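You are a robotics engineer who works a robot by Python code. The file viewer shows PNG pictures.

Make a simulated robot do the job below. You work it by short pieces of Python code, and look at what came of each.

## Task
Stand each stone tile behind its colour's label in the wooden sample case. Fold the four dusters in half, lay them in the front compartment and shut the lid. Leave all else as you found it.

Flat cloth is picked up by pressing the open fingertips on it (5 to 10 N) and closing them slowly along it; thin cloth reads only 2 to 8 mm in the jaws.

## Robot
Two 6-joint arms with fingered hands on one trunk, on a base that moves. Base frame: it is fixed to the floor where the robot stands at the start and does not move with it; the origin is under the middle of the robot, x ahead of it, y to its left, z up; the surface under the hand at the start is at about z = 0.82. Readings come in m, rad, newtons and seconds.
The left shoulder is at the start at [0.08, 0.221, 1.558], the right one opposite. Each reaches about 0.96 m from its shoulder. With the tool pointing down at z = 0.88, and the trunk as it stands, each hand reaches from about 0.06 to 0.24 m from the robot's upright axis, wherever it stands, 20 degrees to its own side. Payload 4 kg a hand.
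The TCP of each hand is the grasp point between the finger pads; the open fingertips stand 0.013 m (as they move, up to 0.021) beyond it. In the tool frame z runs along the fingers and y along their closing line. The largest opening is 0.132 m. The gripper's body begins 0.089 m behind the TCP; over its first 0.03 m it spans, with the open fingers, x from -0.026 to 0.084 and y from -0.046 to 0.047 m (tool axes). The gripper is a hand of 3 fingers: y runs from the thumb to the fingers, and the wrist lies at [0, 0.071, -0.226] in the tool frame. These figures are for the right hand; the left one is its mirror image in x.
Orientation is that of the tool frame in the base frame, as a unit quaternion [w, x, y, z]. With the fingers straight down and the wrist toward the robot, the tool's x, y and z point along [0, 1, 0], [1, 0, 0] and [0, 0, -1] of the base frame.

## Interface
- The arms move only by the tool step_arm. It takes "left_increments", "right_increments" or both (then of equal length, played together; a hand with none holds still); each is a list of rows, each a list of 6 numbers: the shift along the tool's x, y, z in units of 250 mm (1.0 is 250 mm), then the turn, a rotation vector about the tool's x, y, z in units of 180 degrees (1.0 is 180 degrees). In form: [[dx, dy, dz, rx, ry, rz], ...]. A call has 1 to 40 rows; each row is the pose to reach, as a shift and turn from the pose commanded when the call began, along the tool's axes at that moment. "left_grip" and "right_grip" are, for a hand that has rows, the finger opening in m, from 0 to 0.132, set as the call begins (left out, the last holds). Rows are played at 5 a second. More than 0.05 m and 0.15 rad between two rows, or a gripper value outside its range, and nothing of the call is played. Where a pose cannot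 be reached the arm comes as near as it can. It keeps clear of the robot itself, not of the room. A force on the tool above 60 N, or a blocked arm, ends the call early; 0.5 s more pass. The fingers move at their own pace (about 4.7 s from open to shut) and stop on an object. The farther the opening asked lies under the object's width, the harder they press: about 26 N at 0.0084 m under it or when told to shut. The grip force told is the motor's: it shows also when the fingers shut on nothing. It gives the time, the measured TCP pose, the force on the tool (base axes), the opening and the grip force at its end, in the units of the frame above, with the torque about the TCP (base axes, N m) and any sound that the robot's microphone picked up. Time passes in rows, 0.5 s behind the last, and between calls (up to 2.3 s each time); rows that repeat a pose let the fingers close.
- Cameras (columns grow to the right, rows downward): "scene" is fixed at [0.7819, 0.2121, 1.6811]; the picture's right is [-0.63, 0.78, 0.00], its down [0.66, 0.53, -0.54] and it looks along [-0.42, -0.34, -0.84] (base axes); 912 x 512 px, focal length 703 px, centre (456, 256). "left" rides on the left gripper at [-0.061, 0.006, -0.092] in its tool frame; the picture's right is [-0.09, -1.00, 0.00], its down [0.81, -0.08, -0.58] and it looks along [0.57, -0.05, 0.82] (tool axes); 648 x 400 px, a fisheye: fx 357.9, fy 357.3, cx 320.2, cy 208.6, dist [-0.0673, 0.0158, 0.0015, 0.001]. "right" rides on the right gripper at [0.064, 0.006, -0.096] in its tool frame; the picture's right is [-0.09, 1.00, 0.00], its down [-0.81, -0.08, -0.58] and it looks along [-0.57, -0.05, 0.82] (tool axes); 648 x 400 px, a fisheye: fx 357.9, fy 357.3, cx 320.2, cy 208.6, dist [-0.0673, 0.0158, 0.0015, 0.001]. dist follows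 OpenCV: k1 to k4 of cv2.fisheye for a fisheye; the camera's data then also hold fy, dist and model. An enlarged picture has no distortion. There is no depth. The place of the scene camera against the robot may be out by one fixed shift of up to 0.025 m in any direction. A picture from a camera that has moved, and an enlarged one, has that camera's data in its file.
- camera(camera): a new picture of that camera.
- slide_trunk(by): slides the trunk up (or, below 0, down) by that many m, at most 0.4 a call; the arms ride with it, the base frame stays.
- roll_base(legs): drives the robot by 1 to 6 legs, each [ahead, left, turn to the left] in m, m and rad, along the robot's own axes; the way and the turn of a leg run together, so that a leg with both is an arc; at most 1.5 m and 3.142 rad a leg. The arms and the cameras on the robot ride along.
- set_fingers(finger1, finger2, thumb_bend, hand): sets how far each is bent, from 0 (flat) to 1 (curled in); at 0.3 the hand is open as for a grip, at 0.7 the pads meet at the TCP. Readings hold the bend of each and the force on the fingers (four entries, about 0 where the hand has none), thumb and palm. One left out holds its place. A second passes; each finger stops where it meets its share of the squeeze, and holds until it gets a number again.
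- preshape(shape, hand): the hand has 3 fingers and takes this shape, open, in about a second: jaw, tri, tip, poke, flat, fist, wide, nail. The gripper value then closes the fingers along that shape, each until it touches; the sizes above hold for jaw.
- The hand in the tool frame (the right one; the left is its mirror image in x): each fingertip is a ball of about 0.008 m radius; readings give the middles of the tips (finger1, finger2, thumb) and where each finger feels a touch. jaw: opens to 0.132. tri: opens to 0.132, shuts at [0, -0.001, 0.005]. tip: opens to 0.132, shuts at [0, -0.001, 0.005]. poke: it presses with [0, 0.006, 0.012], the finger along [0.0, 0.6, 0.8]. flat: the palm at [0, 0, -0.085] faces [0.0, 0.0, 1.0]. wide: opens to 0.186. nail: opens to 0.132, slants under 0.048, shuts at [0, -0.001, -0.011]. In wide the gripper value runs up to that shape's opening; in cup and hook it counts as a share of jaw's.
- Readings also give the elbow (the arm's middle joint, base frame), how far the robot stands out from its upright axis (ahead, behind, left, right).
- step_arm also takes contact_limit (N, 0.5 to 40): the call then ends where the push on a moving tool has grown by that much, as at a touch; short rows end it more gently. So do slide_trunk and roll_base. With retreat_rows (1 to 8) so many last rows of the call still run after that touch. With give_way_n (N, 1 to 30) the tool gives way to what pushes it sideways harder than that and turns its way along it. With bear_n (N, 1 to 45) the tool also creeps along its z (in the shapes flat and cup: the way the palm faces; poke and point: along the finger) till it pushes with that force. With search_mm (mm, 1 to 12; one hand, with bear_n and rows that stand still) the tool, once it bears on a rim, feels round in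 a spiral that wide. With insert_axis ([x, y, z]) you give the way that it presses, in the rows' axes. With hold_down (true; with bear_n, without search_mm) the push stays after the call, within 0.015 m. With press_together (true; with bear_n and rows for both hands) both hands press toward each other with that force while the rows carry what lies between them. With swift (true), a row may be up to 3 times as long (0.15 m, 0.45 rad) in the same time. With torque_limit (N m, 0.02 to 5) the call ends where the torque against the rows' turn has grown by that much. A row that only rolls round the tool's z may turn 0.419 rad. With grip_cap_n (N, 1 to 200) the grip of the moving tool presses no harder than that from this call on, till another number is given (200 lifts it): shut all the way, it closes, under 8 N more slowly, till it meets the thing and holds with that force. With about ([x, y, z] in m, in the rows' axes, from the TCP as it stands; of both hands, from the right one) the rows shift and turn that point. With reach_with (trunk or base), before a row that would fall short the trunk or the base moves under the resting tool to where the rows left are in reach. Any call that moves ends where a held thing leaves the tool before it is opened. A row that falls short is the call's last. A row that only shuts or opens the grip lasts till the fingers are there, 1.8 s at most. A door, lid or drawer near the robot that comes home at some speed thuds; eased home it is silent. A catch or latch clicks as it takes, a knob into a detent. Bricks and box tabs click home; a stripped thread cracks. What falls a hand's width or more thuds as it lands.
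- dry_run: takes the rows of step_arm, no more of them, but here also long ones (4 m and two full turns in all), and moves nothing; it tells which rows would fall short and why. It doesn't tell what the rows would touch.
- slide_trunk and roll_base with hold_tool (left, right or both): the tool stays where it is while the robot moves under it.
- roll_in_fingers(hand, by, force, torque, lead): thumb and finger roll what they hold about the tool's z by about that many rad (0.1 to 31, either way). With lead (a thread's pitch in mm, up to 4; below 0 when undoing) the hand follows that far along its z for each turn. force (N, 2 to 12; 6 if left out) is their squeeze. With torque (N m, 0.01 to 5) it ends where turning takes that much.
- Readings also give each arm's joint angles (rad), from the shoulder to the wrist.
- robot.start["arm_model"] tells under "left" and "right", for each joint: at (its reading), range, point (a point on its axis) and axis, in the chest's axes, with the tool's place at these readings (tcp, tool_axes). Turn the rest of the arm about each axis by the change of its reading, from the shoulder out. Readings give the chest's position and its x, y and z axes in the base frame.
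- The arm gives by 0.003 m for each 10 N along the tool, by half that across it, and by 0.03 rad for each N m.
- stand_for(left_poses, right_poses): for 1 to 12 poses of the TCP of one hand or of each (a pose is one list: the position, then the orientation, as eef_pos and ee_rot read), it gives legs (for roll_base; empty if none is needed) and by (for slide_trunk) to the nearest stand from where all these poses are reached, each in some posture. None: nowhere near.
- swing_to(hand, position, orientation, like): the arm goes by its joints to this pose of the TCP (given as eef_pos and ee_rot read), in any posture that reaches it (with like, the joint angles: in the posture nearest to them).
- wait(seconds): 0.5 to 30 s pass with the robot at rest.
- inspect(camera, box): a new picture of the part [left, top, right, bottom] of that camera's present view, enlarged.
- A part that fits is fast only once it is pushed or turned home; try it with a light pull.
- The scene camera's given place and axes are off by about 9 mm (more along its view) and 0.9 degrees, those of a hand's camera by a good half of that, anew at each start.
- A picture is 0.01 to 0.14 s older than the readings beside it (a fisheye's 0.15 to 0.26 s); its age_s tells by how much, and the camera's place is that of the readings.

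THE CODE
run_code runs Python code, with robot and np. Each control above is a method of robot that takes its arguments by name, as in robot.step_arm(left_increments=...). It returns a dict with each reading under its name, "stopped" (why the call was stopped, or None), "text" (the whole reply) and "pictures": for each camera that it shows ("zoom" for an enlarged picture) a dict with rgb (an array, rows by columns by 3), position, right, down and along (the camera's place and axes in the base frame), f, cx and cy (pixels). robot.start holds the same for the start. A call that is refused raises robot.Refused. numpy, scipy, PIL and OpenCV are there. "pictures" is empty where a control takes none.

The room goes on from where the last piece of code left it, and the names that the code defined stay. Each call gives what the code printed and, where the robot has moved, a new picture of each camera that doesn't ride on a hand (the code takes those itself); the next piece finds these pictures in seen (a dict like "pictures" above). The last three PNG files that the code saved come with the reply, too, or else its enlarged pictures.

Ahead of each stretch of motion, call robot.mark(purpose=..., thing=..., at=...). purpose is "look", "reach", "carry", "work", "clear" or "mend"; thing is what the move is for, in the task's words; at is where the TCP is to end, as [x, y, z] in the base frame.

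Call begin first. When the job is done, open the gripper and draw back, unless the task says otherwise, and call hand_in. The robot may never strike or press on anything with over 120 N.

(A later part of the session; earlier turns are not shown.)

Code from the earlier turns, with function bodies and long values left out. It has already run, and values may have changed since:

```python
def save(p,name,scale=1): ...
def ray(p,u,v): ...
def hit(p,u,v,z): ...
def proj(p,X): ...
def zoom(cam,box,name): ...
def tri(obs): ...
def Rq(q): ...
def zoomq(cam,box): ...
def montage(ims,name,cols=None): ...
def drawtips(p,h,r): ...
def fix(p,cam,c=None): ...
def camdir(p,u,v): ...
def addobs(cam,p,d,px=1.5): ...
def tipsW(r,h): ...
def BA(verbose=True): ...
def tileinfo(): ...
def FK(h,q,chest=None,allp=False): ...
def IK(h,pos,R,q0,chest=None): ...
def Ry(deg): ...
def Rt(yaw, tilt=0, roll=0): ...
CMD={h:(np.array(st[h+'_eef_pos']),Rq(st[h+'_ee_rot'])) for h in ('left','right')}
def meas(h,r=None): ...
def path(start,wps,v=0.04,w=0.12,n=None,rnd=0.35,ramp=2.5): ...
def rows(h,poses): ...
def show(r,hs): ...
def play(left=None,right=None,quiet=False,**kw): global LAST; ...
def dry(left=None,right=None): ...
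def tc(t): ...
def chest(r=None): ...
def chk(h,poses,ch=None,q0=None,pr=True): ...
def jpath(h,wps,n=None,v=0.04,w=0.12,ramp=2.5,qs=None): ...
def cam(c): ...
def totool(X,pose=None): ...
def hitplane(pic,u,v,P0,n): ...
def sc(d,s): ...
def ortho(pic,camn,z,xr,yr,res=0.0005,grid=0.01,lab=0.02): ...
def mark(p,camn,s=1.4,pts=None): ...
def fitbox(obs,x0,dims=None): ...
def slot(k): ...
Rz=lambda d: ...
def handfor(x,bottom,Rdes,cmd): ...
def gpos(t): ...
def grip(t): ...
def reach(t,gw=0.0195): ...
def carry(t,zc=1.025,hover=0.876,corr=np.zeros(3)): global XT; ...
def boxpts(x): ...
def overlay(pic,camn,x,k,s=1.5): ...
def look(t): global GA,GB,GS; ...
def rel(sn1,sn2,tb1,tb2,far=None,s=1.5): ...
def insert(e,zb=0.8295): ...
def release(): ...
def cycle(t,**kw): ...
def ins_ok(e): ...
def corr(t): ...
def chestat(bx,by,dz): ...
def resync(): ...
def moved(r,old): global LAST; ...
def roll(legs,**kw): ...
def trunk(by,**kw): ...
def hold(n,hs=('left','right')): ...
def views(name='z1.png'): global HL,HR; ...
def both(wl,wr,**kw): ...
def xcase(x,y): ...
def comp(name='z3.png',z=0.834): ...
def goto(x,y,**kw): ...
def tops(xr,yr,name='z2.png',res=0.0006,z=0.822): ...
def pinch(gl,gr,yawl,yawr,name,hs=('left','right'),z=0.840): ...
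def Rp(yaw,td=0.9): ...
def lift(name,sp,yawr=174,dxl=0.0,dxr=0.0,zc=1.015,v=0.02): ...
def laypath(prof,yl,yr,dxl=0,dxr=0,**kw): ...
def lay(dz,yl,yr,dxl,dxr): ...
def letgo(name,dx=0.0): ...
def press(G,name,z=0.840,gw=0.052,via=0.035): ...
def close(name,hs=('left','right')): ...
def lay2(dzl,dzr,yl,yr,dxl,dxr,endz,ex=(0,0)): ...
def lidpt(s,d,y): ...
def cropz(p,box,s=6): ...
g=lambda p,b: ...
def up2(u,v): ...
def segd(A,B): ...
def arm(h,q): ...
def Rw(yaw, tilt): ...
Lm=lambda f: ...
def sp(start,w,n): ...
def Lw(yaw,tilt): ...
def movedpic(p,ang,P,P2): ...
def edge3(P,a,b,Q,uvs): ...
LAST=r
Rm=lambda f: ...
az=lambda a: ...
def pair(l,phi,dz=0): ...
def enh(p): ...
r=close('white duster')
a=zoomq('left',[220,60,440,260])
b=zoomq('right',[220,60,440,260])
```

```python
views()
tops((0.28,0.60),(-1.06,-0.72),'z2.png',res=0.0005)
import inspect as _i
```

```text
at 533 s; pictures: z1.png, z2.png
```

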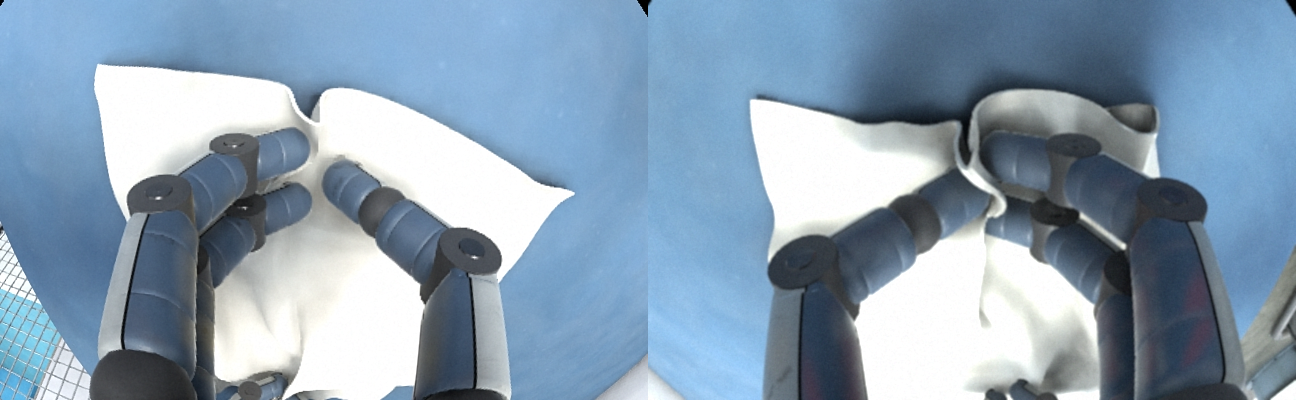

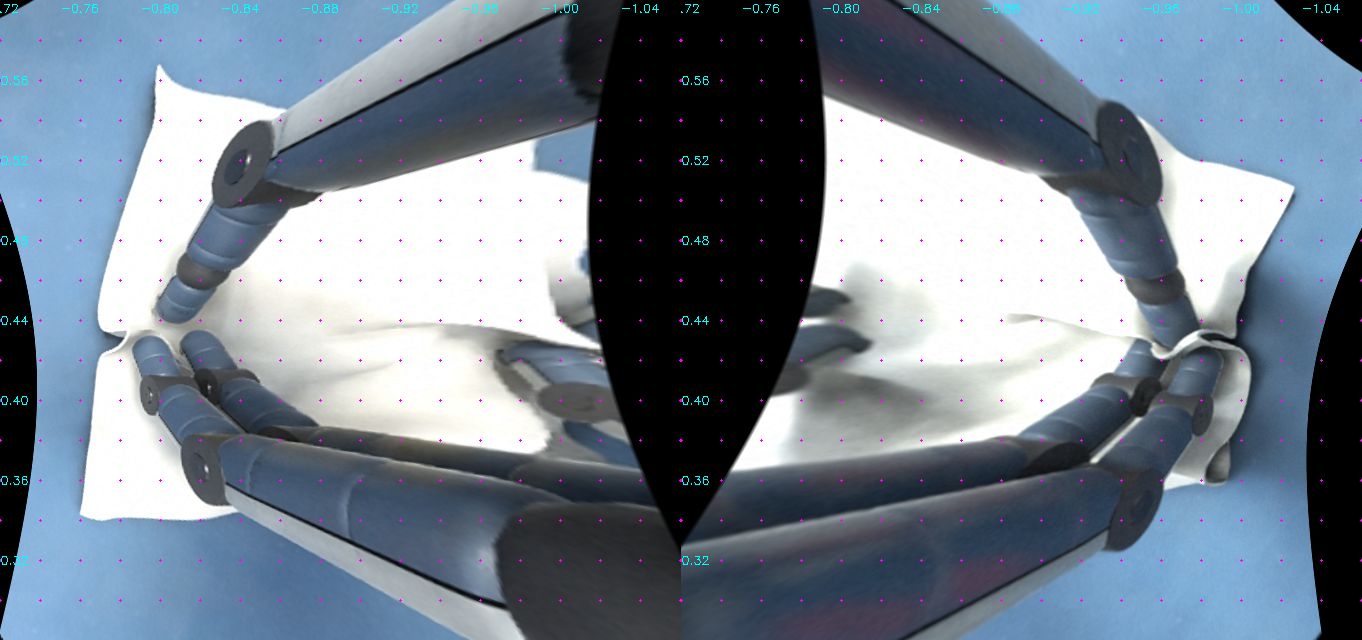

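```python
l0=CMD['left']
robot.mark(purpose='mend',thing='white duster',at=[float(l0[0][0]+0.002),float(l0[0][1]-0.003),0.856])
r=play(left=[(l0[0]+[0,0,0.005],l0[1]),(l0[0]+[0,0,0.012],l0[1])])
r=play(left=[(l0[0]+[0.001,-0.001,0.017],l0[1]),(l0[0]+[0.002,-0.003,0.021],l0[1])]+[(l0[0]+[0.002,-0.003,0.022],l0[1])]*4,left_grip=0.056)
views()
tops((0.28,0.60),(-1.06,-0.72),'z2.png',res=0.0005)
save(zoomq('scene',[0,0,220,130]),'z3.png')
```

```text
left t 533.8 pos [ 0.437  -0.8004  0.8436] dpos [-0.9  0.5 -2.4] drot [ 0.2  0.2 -0. ] F [2.1, -2.7, -0.4] M [0.24, 0.14, 0.13] w 0.0 gf 26.1 q [-0.457, -0.042, 0.0, 1.585, -0.349, -0.93, -2.566]
TEXT ["left joints allow a turn about the tool's z of: [0.175, -1.92]"]
left t 535.5 pos [ 0.4396 -0.8036  0.8538] dpos [-0.3  0.3 -2.2] drot [ 0.2  0.2 -0. ] F [1.5, -2.3, -0.7] M [0.17, 0.04, 0.14] w 0.0554 gf 0.0 q [-0.463, -0.035, 0.0, 1.607, -0.346, -0.96, -2.573]
TEXT ["left joints allow a turn about the tool's z of: [0.175, -1.92]"]
at 536 s; pictures: scene, z1.png, z2.png, z3.png
```

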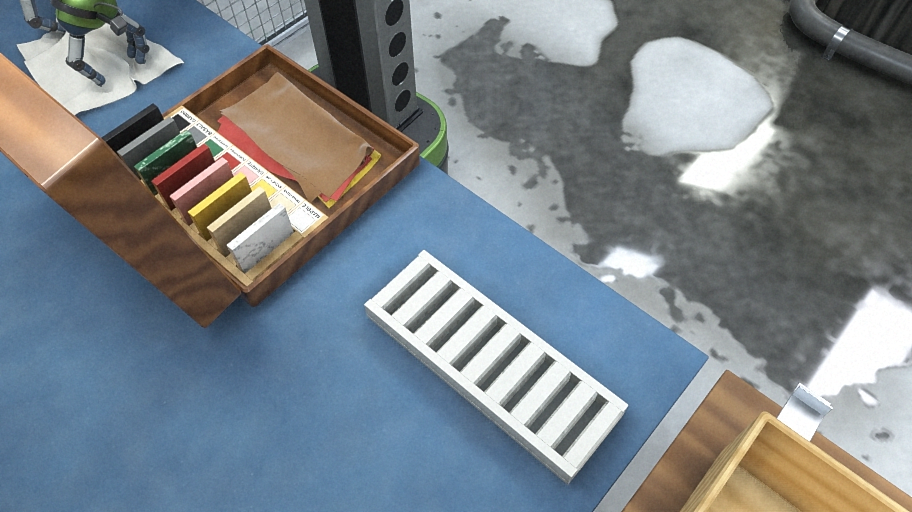

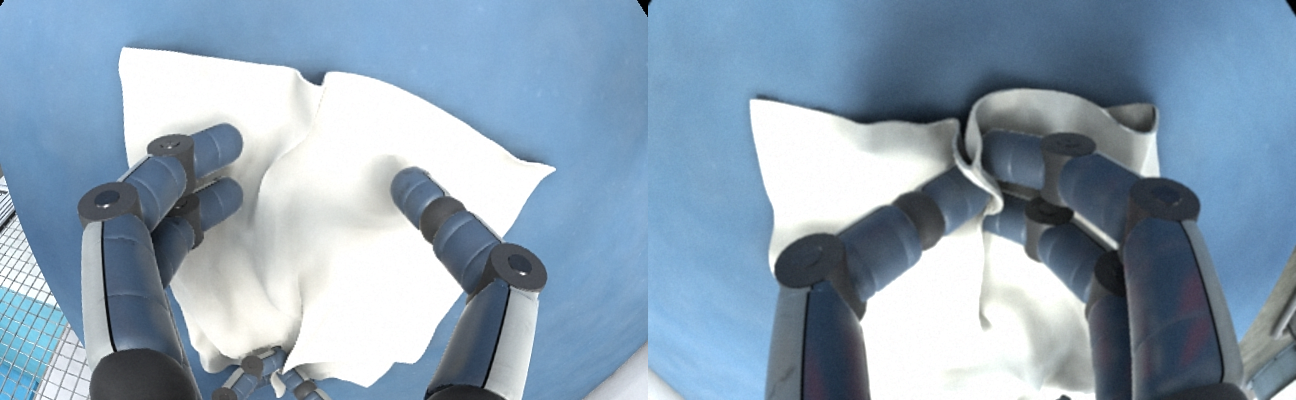

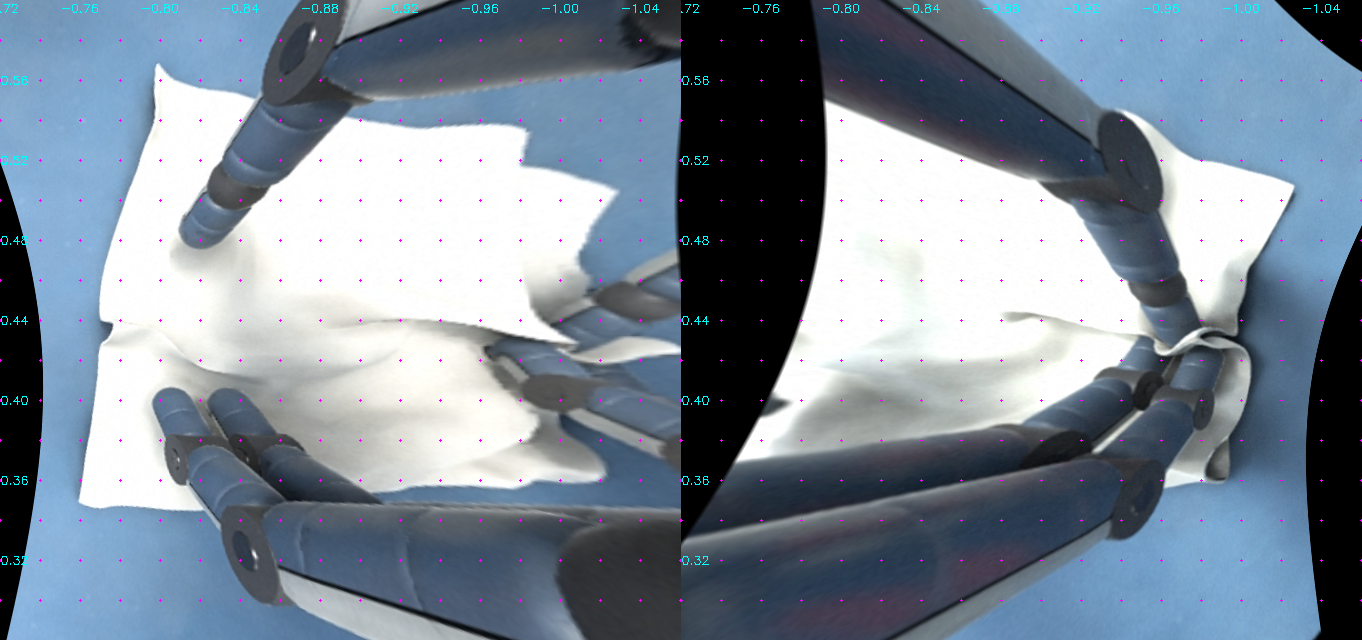

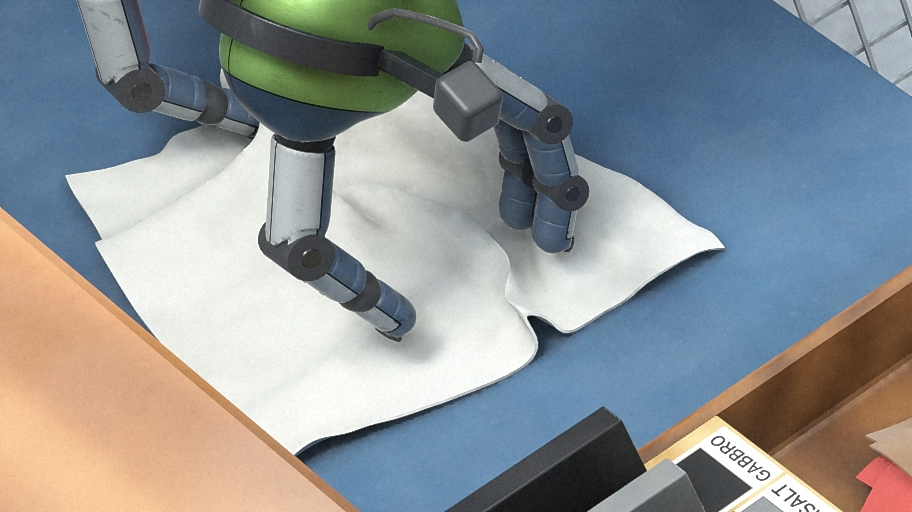

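```python
Rl=Rp(180,0.6)
print(Rl.round(3), CMD['left'][1].round(3))
r=press({'left':(np.array([0.4495,-0.805]),Rl)},'white duster',z=0.842,gw=0.058,via=0.009)
views()
save(zoomq('scene',[0,0,220,130]),'z3.png')
```

```text
[[-0.   -1.   -0.01]
 [-1.    0.    0.  ]
 [ 0.    0.01 -1.  ]] [[-0.003 -1.    -0.004]
 [-1.     0.003 -0.007]
 [ 0.007  0.004 -1.   ]]
every row is in reach
left fingertips at the last pose, as now bent (base frame): [[0.413, -0.792, 0.834], [0.413, -0.816, 0.834], [0.486, -0.804, 0.835]]
left t 536.4 pos [ 0.4494 -0.8049  0.8402] dpos [-0.1  0.1 -1.8] drot [-0.   0.2 -0.2] F [2.2, -2.1, 0.4] M [0.17, 0.18, 0.15] w 0.057 gf 0.0 q [-0.456, 0.0, 0.0, 1.531, -0.353, -0.927, -2.566]
TEXT ["left joints allow a turn about the tool's z of: [0.175, -2.094]"]
left t 537.5 pos [ 0.4487 -0.8049  0.8345] dpos [0. 0. 0.] drot [0. 0. 0.] F [0.6, -0.7, 9.6] M [0.15, 0.2, 0.08] w 0.0572 gf 0.0 q [-0.456, 0.003, 0.0, 1.508, -0.356, -0.908, -2.56]
TEXT ["left joints allow a turn about the tool's z of: [0.175, -2.269]"]
left dF [-1.6  1.4  9.2] dM [-0.02  0.02 -0.07] tips z [0.83   0.8306 0.8295] tilt [-0.65  0.  ]
at 538 s; pictures: scene, z1.png, z3.png
```

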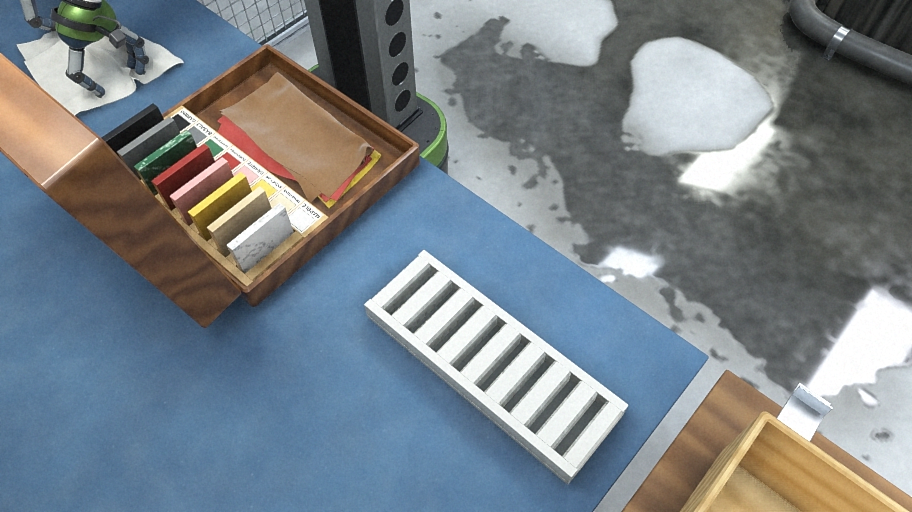

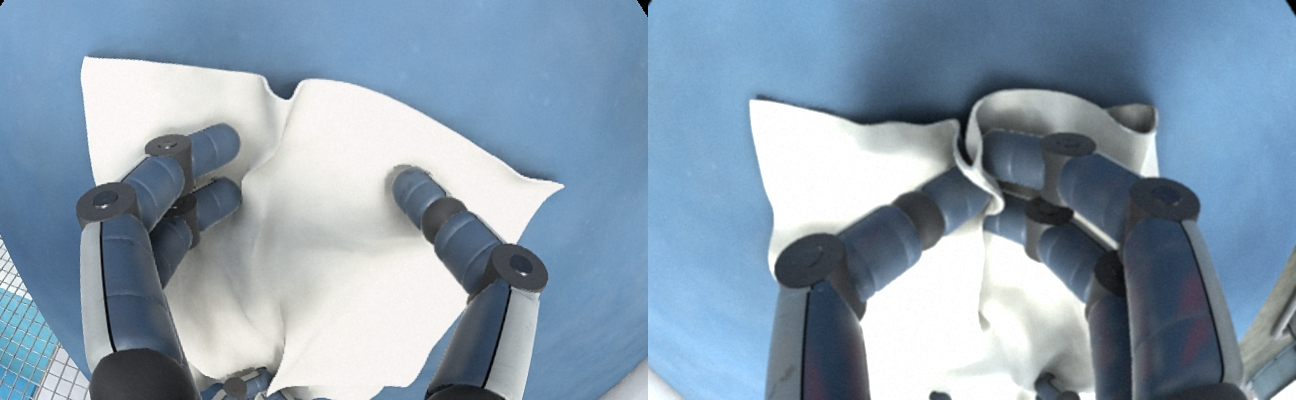

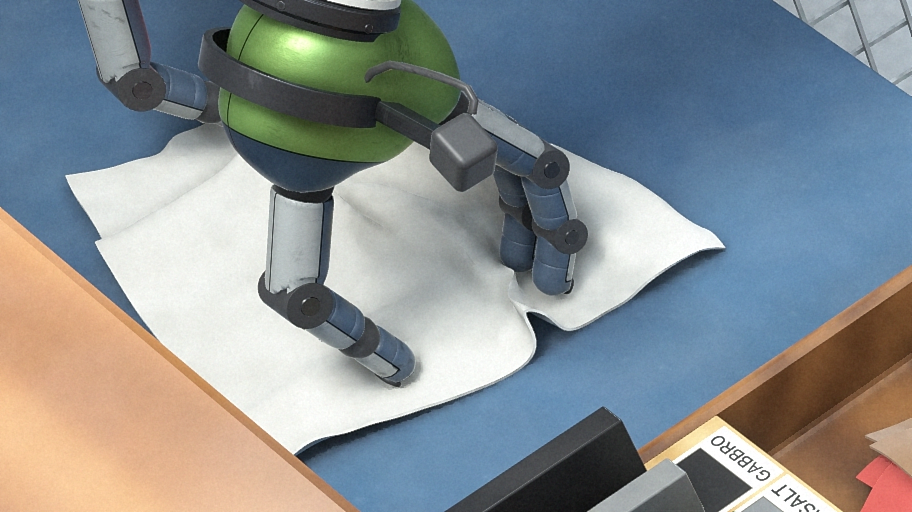

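```python
r=close('white duster',hs=('left',))
print(r['left_finger forces'],r['right_grip_width'],r['right_grip_force'])
views()
a=zoomq('left',[220,60,440,260]);b=zoomq('right',[220,60,440,260]);montage([a,b],'z2.png')
save(zoomq('scene',[0,0,220,130]),'z3.png')
```

```text
left t 543.3 pos [ 0.4489 -0.8052  0.8336] dpos [0. 0. 0.] drot [0. 0. 0.] F [-1.5, -2.1, 6.2] M [0.03, 0.2, 0.07] w 0.0076 gf 26.3 q [-0.454, 0.005, 0.0, 1.504, -0.351, -0.908, -2.562]
TEXT ["left joints allow a turn about the tool's z of: [0.175, -2.269]"]
[[[-0.0117, 0.0198, 0.0028], [0.0126, 0.0126, 0.004], [-0.0002, 0.0005, 0.0011]]]
[0.1, 0.0, 0.1, 0.0, 0.0, 0.1] 0.007 25.7
at 543 s; pictures: scene, z1.png, z2.png, z3.png
```

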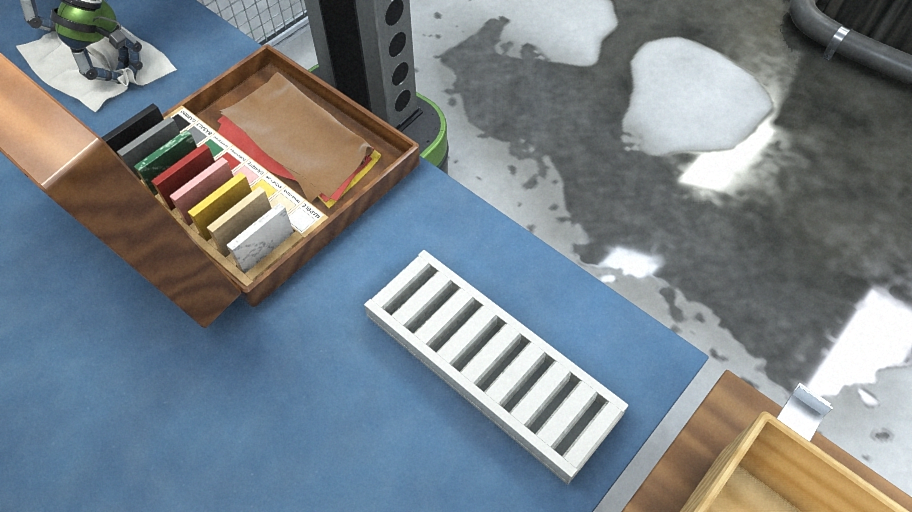

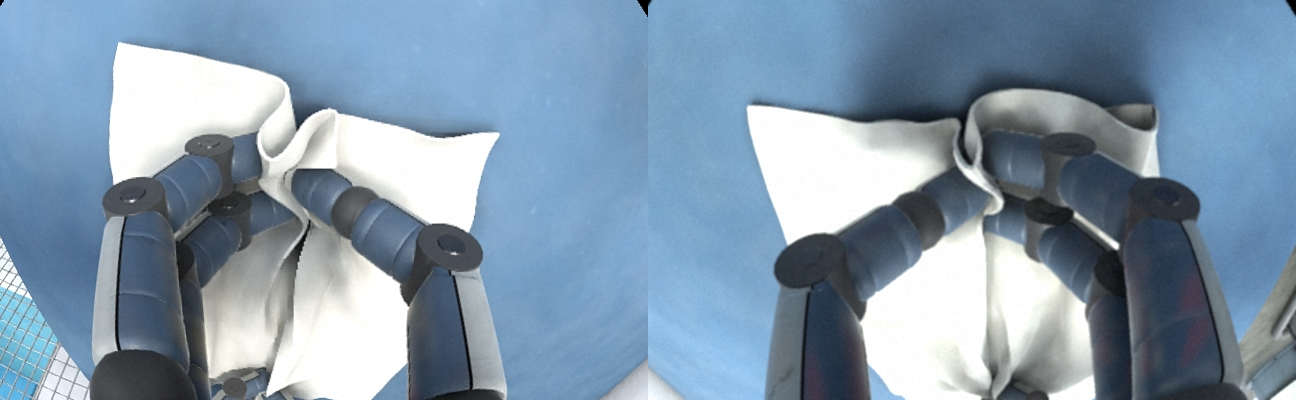

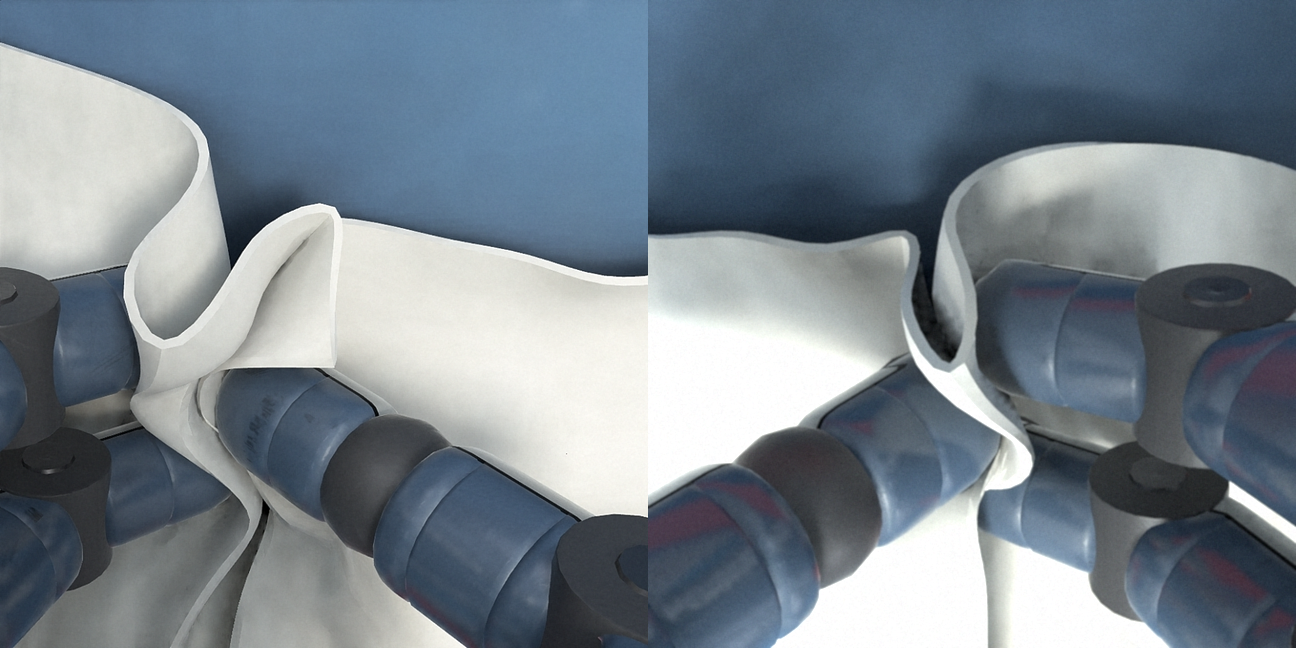

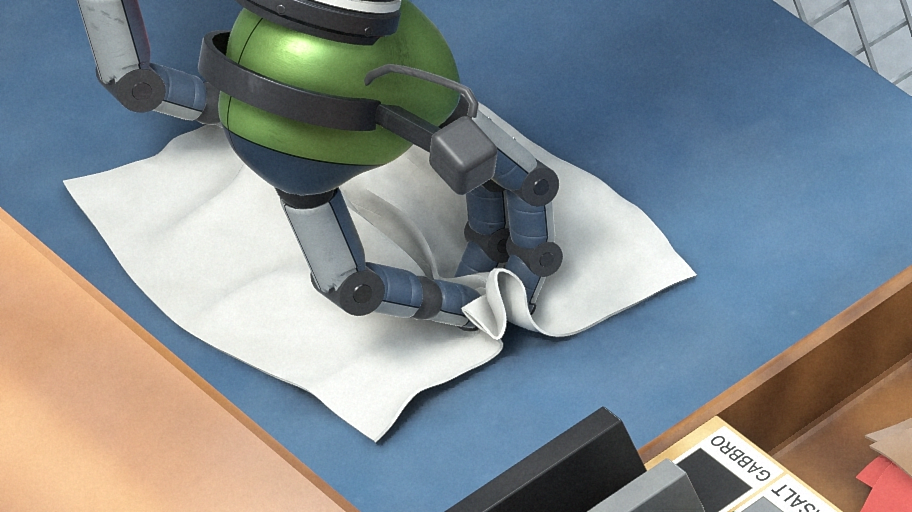

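```python
r=lift('white duster',0.174,dxl=0.006)
views()
save(zoomq('scene',[0,0,260,150]),'z3.png')
```

```text
every row is in reach
left fingertips at the last pose, as now bent (base frame): [[0.455, -0.773, 1.009], [0.462, -0.797, 1.008], [0.473, -0.784, 1.011]]
right fingertips at the last pose, as now bent (base frame): [[0.453, -0.969, 1.014], [0.46, -0.946, 1.012], [0.467, -0.959, 1.016]]
left t 546.4 pos [ 0.474  -0.7844  1.0121] dpos [-0.9  0.1 -2.9] drot [0.2 0.  0.2] F [1.4, -2.7, -0.4] M [0.16, 0.03, 0.12] w 0.0073 gf 26.0 q [-0.398, 0.079, 0.0, 1.944, -0.302, -1.388, -2.717]
right t 546.4 pos [ 0.4617 -0.9585  1.0156] dpos [-0.8  0.   0.6] drot [ 0.2 -0.  -0.2] F [0.4, 0.5, -0.7] M [0.01, 0.02, -0.01] w 0.007 gf 26.0 q [-0.354, 0.03, 0.0, 2.012, -0.295, -1.405, -2.724]
TEXT ["left joints allow a turn about the tool's z of: [0.175, -1.222]", "right joints allow a turn about the tool's z of: [1.222, -0.175]"]
[[-0.012, 0.0181, 0.003], [0.0126, 0.0126, 0.004], [-0.0002, 0.0005, 0.0011]] [[0.0122, 0.0066, 0.0015], [-0.0121, 0.0038, 0.0047], [-0.0001, -0.0055, 0.0003]]
at 548 s; pictures: scene, z1.png, z3.png
```

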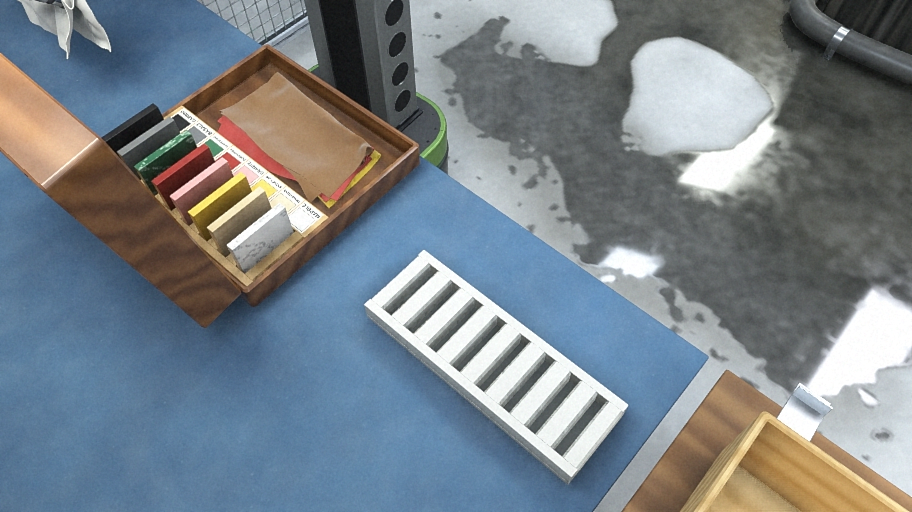

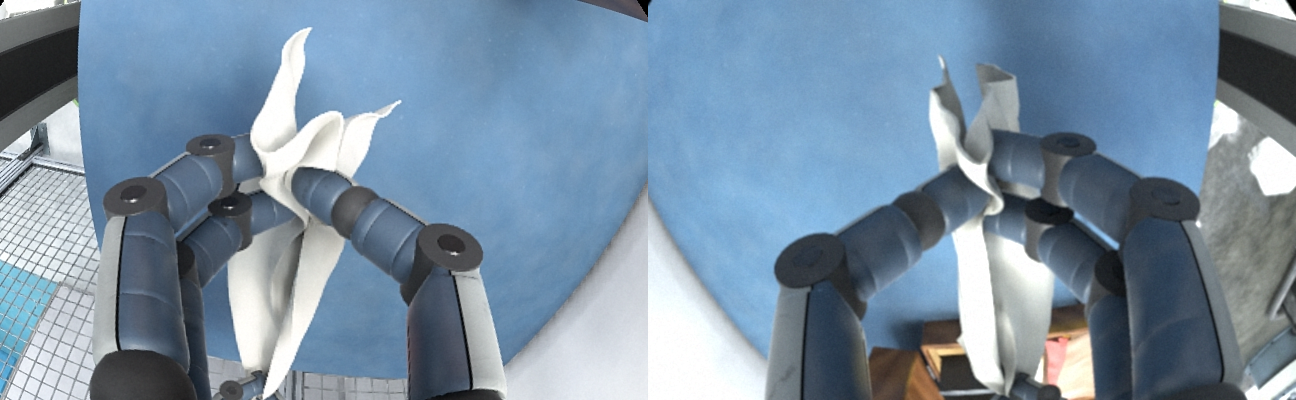

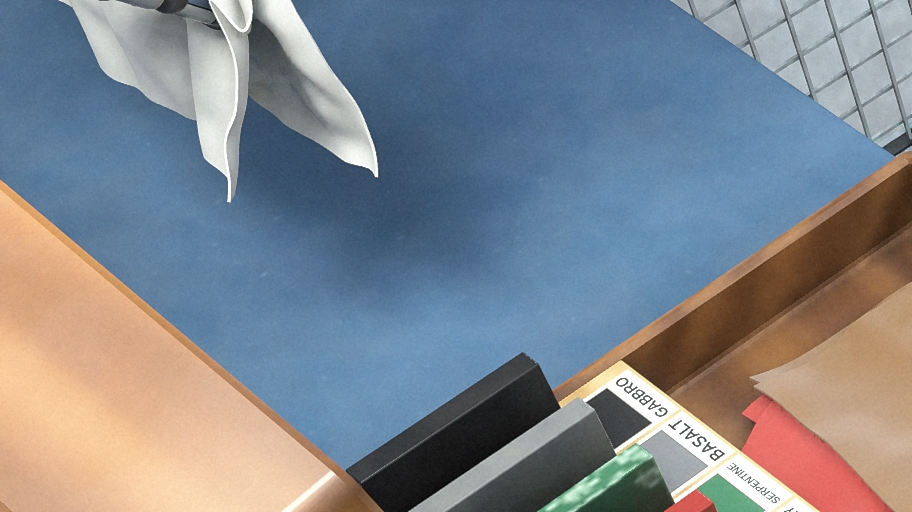

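```python
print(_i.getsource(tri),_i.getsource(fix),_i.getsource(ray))
Sz=zoomq('scene',[0,0,260,150])
a=zoomq('left',[220,0,440,200]);b=zoomq('right',[240,20,420,200]);montage([a,b],'z2.png')
print(a['rgb'].shape,b['rgb'].shape)
```

```text
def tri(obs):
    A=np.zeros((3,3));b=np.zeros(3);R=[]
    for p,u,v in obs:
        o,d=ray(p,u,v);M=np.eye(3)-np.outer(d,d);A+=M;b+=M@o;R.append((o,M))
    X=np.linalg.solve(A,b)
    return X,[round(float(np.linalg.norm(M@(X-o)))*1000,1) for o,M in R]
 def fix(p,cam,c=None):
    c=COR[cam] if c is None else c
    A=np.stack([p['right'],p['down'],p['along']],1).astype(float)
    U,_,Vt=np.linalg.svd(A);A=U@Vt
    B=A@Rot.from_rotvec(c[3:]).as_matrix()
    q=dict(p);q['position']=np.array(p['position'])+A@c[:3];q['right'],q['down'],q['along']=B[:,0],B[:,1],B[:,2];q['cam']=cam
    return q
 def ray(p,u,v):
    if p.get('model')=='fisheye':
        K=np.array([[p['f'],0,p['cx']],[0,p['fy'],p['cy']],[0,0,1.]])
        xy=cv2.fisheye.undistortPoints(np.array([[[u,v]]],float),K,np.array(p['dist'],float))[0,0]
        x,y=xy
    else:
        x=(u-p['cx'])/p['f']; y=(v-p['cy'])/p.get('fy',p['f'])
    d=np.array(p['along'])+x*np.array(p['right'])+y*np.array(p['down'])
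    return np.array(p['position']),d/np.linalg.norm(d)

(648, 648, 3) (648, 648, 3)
at 548 s; pictures: z2.png
```

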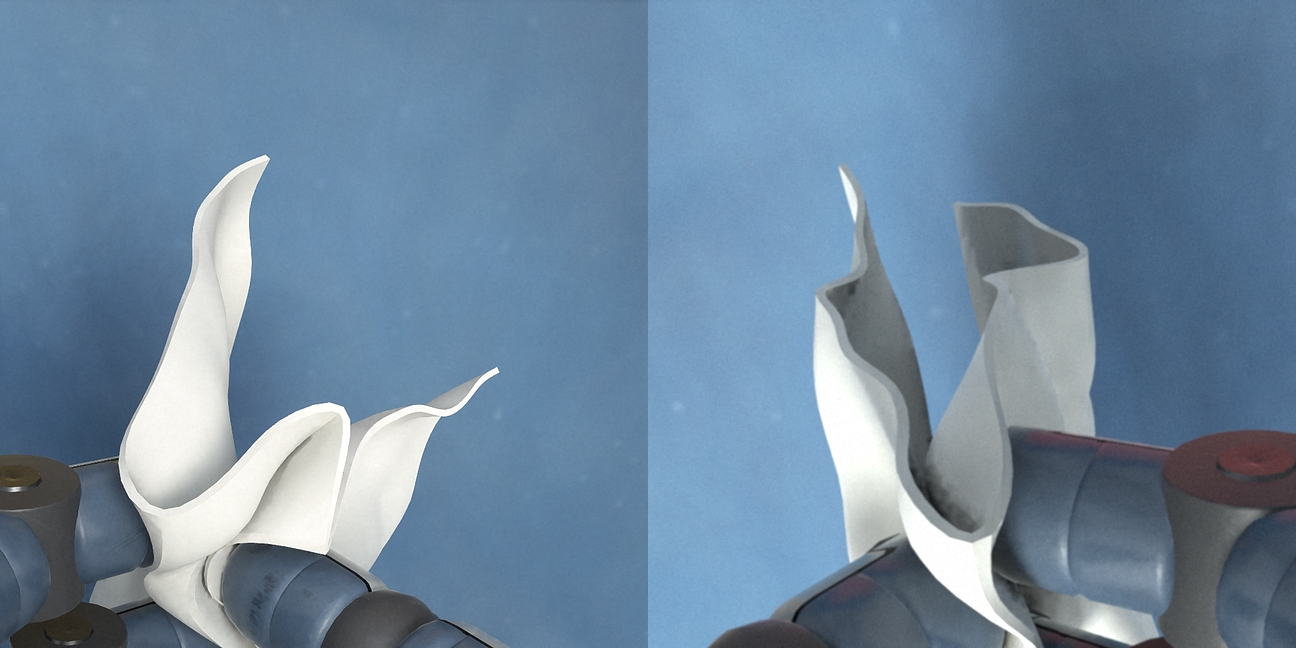

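```python
S=fix(Sz,'scene');A=fix(a,'left');B=fix(b,'right')
print('L far',tri([(S,230,202),(A,498,370)]))
print('L near',tri([(S,378,177),(A,268,156)]))
save(Sz,'z3.png')
for nm,(u,v) in dict(far=(840-648,166),near=(955-648,203),bend=(1087-648,250)).items():
    o,d=ray(B,u,v)
    print(nm,[ (o+d*(z-o[2])/d[2]).round(3).tolist() for z in (0.95,0.93,0.91)])
    print('   scene px',[np.round(proj(S,o+d*(z-o[2])/d[2])).tolist() for z in (0.95,0.93,0.91)])
print(CMD['left'][0],CMD['right'][0],LAST['robot x, y, heading'])
```

```text
L far (array([ 0.51636498, -0.76747966,  0.94262899]), [0.4, 0.4])
L near (array([ 0.4630658 , -0.73762908,  0.93686142]), [0.3, 0.3])
far [[0.474, -0.993, 0.95], [0.477, -0.99, 0.93], [0.479, -0.987, 0.91]]
   scene px [[[20.0, -61.0]], [[41.0, -20.0]], [[63.0, 20.0]]]
near [[0.459, -0.986, 0.95], [0.46, -0.981, 0.93], [0.461, -0.977, 0.91]]
   scene px [[[57.0, -70.0]], [[82.0, -30.0]], [[107.0, 9.0]]]
bend [[0.442, -0.976, 0.95], [0.44, -0.97, 0.93], [0.439, -0.965, 0.91]]
   scene px [[[101.0, -80.0]], [[131.0, -41.0]], [[161.0, -3.0]]]
[ 0.47489015 -0.7845      1.015     ] [ 0.46250985 -0.9585      1.015     ] [-0.0363, -0.8615, -0.002]
at 548 s; pictures: z3.png
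```

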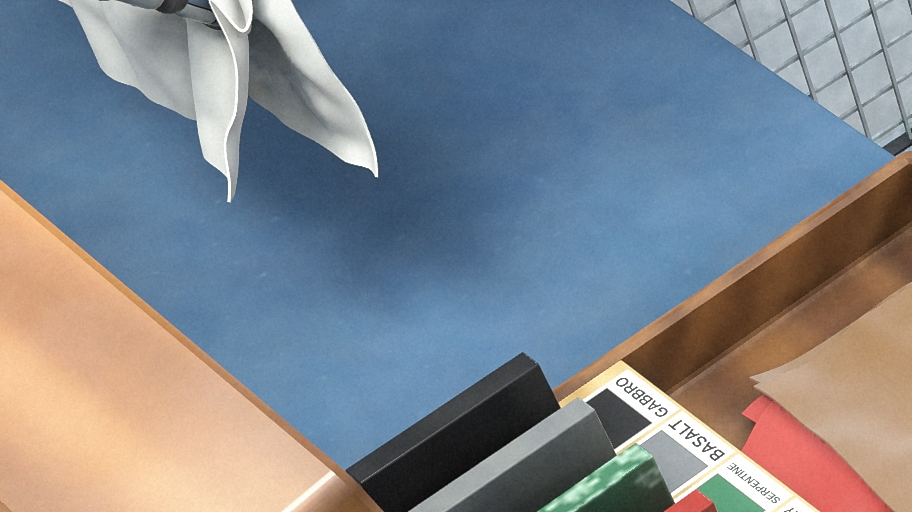

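```python
robot.mark(purpose='carry',thing='white duster',at=[0.32,-0.553,0.872])
r=goto(-0.078,-0.455)
print(LAST['robot x, y, heading'],CMD['left'][0],CMD['right'][0],LAST['left_grip_width'],LAST['right_grip_width'])
views()
Sz=zoomq('scene',[120,0,430,240]);save(Sz,'z2.png')
a=zoomq('left',[220,0,440,200]);b=zoomq('right',[240,20,420,200]);montage([a,b],'z3.png')
```

```text
left t 550.6 pos [ 0.4292 -0.3804  1.012 ] dpos [0. 0. 0.] drot [0. 0. 0.] F [1.4, -2.5, -0.3] M [0.09, 0.03, 0.12] w 0.0073 gf 25.5 q [-0.398, 0.079, 0.0, 1.944, -0.3, -1.388, -2.717]
right t 550.6 pos [ 0.4178 -0.5545  1.015 ] dpos [0. 0. 0.] drot [0. 0. 0.] F [0.0, 0.7, -0.2] M [-0.03, -0.01, 0.0] w 0.007 gf 25.3 q [-0.353, 0.028, 0.0, 2.014, -0.293, -1.401, -2.724]
base [-0.083, -0.459, 0.012] chest [-0.0807, -0.4599, 1.4943]
[-0.083, -0.459, 0.012] [ 0.4292 -0.3804  1.012 ] [ 0.4178 -0.5545  1.015 ] 0.0073 0.007
at 551 s; pictures: scene, z1.png, z2.png, z3.png
```

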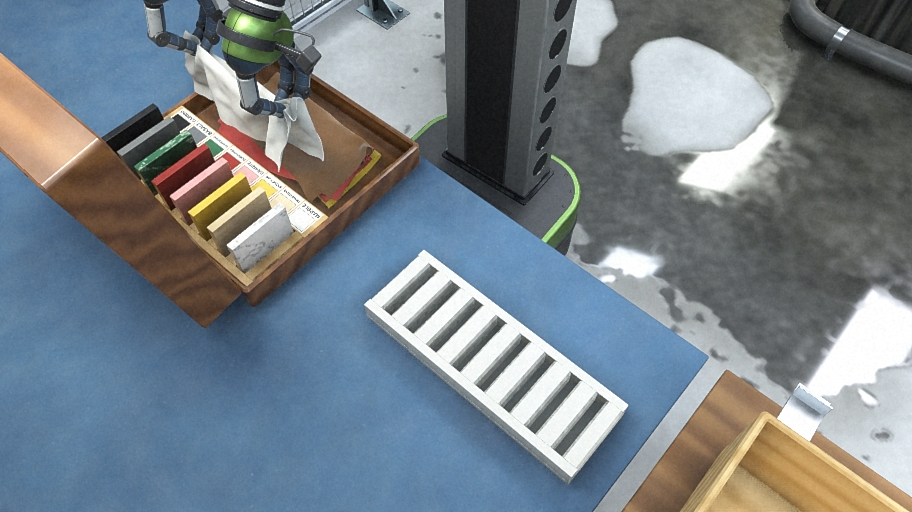

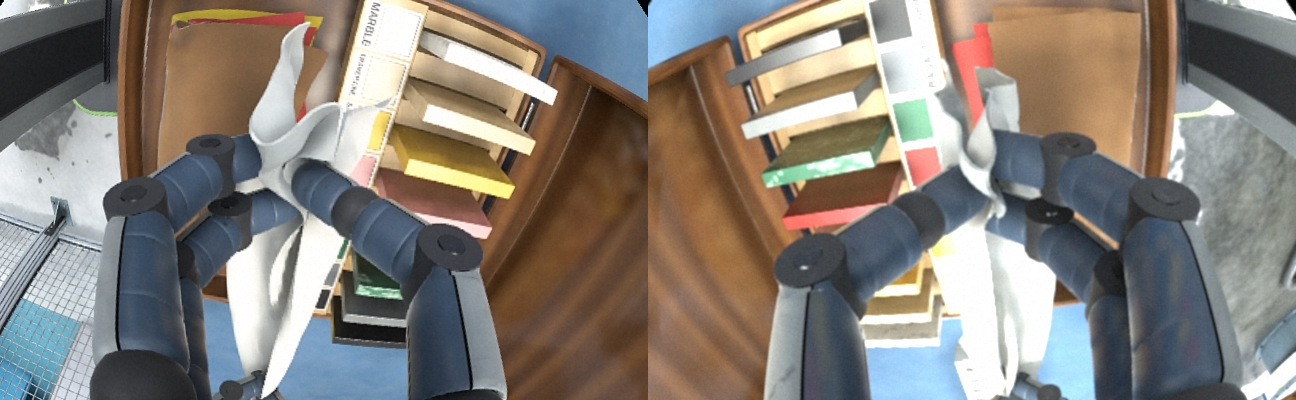

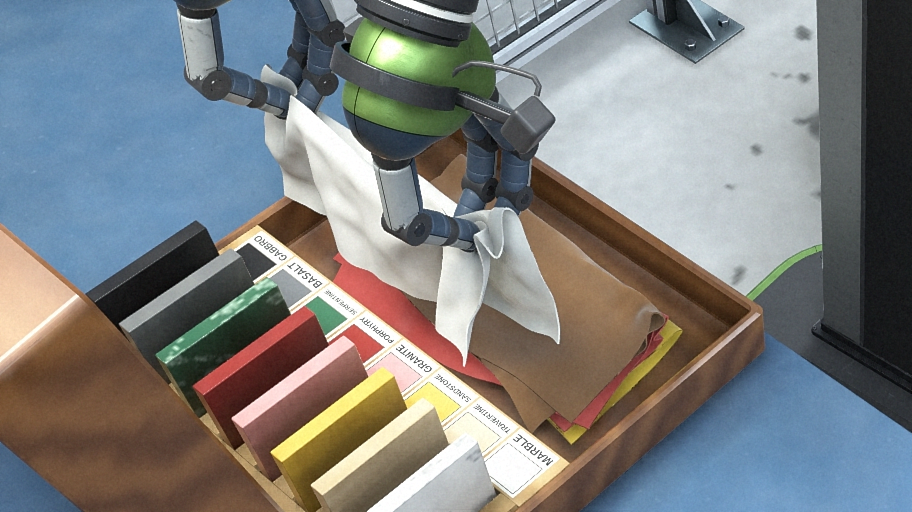

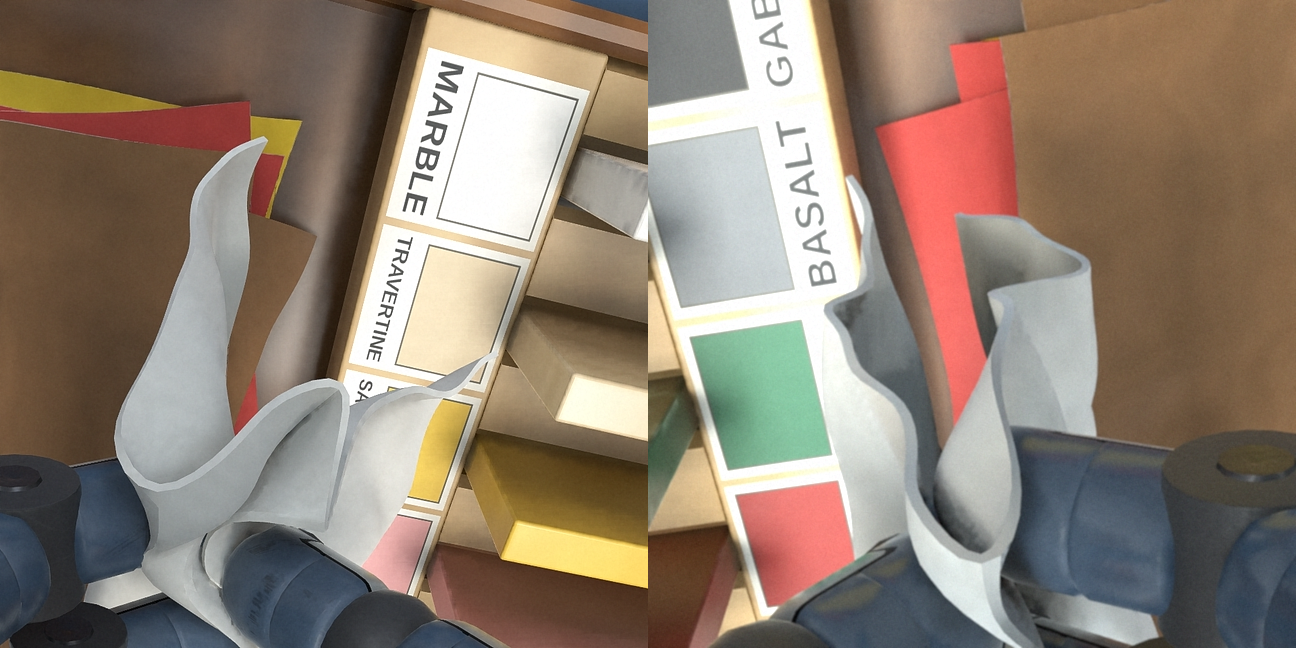

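```python
S=fix(Sz,'scene');A=fix(a,'left');B=fix(b,'right')
print('L far',tri([(S,465,366),(A,498,352)]))
print('L near',tri([(S,559,343),(A,266,139)]))
print('R far',tri([(S,284,196),(B,850-648,176)]))
# bottom edge of far half, assume it lies on a vertical plane x~0.435..0.45
for uv in [(325,213),(338,250),(380,277),(410,294),(436,302),(437,335)]:
    o,d=ray(S,*uv)
    print(uv,[(o+d*(x-o[0])/d[0]).round(3).tolist() for x in (0.425,0.44,0.455)])
save(zoomq('scene',[180,20,350,180]),'z2.png')
a2=zoomq('left',[200,200,380,400]);b2=zoomq('right',[270,200,450,400]);montage([a2,b2],'z3.png')
```

```text
L far (array([ 0.46925846, -0.35606751,  0.94529694]), [1.1, 1.1])
L near (array([ 0.41683678, -0.32733483,  0.94092629]), [0.7, 0.7])
R far (array([ 0.43279127, -0.58081953,  0.9264851 ]), [1.7, 1.7])
(325, 213) [[0.425, -0.552, 0.922], [0.44, -0.521, 0.952], [0.455, -0.49, 0.983]]
(338, 250) [[0.425, -0.554, 0.884], [0.44, -0.523, 0.916], [0.455, -0.492, 0.948]]
(380, 277) [[0.425, -0.509, 0.886], [0.44, -0.479, 0.919], [0.455, -0.45, 0.951]]
(410, 294) [[0.425, -0.476, 0.891], [0.44, -0.448, 0.923], [0.455, -0.42, 0.955]]
(436, 302) [[0.425, -0.445, 0.904], [0.44, -0.419, 0.936], [0.455, -0.392, 0.967]]
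(437, 335) [[0.425, -0.459, 0.861], [0.44, -0.432, 0.894], [0.455, -0.404, 0.927]]
at 551 s; pictures: z2.png, z3.png
```

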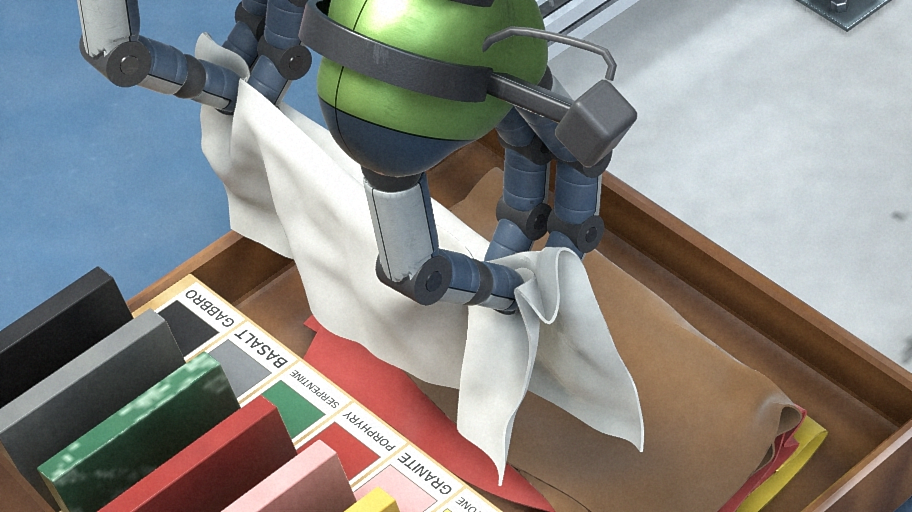

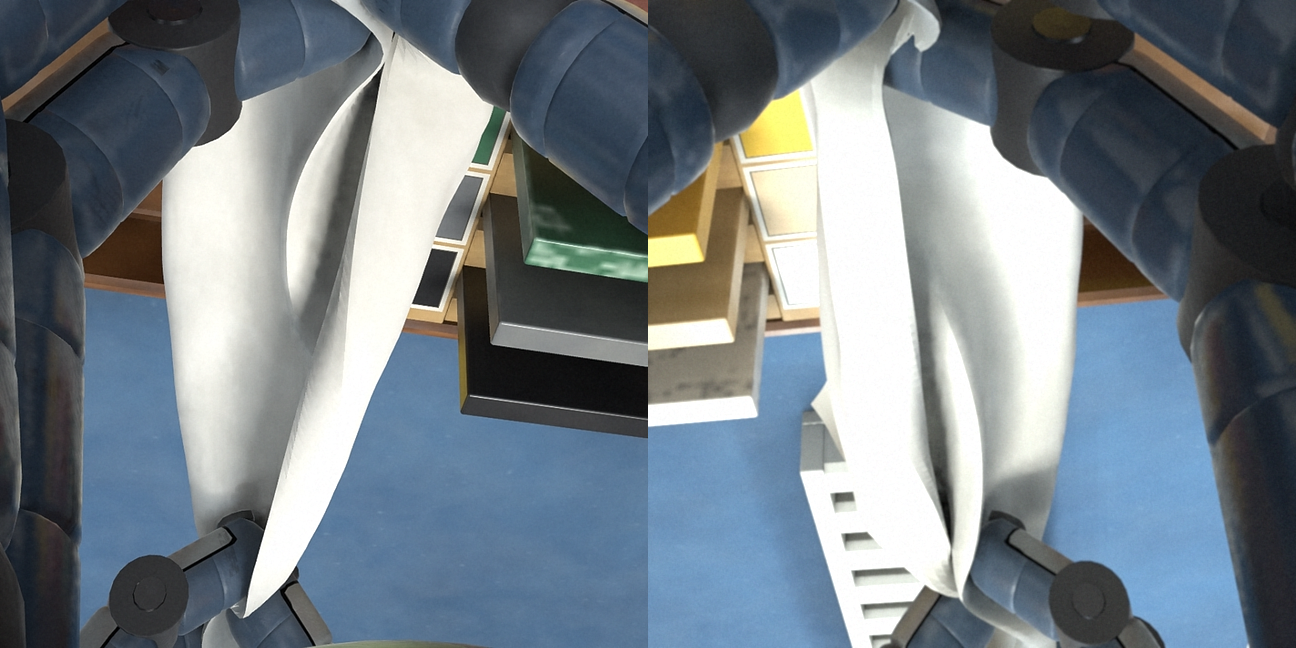

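```python
robot.mark(purpose='carry',thing='white duster',at=[0.323,-0.558,0.871])
r=lay2(-0.010,0.002,-0.382,-0.558,0.003,0.0,0.013,ex=(0.008,0.0))
```

```text
every row is in reach
left fingertips at the last pose, as now bent (base frame): [[0.321, -0.369, 0.868], [0.328, -0.393, 0.867], [0.339, -0.38, 0.87]]
right fingertips at the last pose, as now bent (base frame): [[0.314, -0.567, 0.87], [0.32, -0.544, 0.867], [0.328, -0.556, 0.871]]
left t 554.3 pos [ 0.3398 -0.3802  0.8711] dpos [-0.2  1.8  0.1] drot [-0.1 -0.1 -0. ] F [1.7, -3.2, -0.2] M [0.21, 0.09, 0.15] w 0.0073 gf 26.0 q [-0.511, -0.182, 0.0, 1.799, -0.421, -1.047, -2.457]
right t 554.3 pos [ 0.3226 -0.5562  0.8714] dpos [0.  1.8 0.4] drot [-0.2  0.   0. ] F [1.0, 0.6, 0.3] M [0.02, 0.13, 0.0] w 0.007 gf 26.1 q [-0.457, -0.262, 0.0, 1.869, -0.412, -1.03, -2.464]
TEXT ["left joints allow a turn about the tool's z of: [0.349, -1.571]", "right joints allow a turn about the tool's z of: [1.571, -0.349]"]
at 554 s; pictures: scene, z1.png, z2.png, z3.png
```

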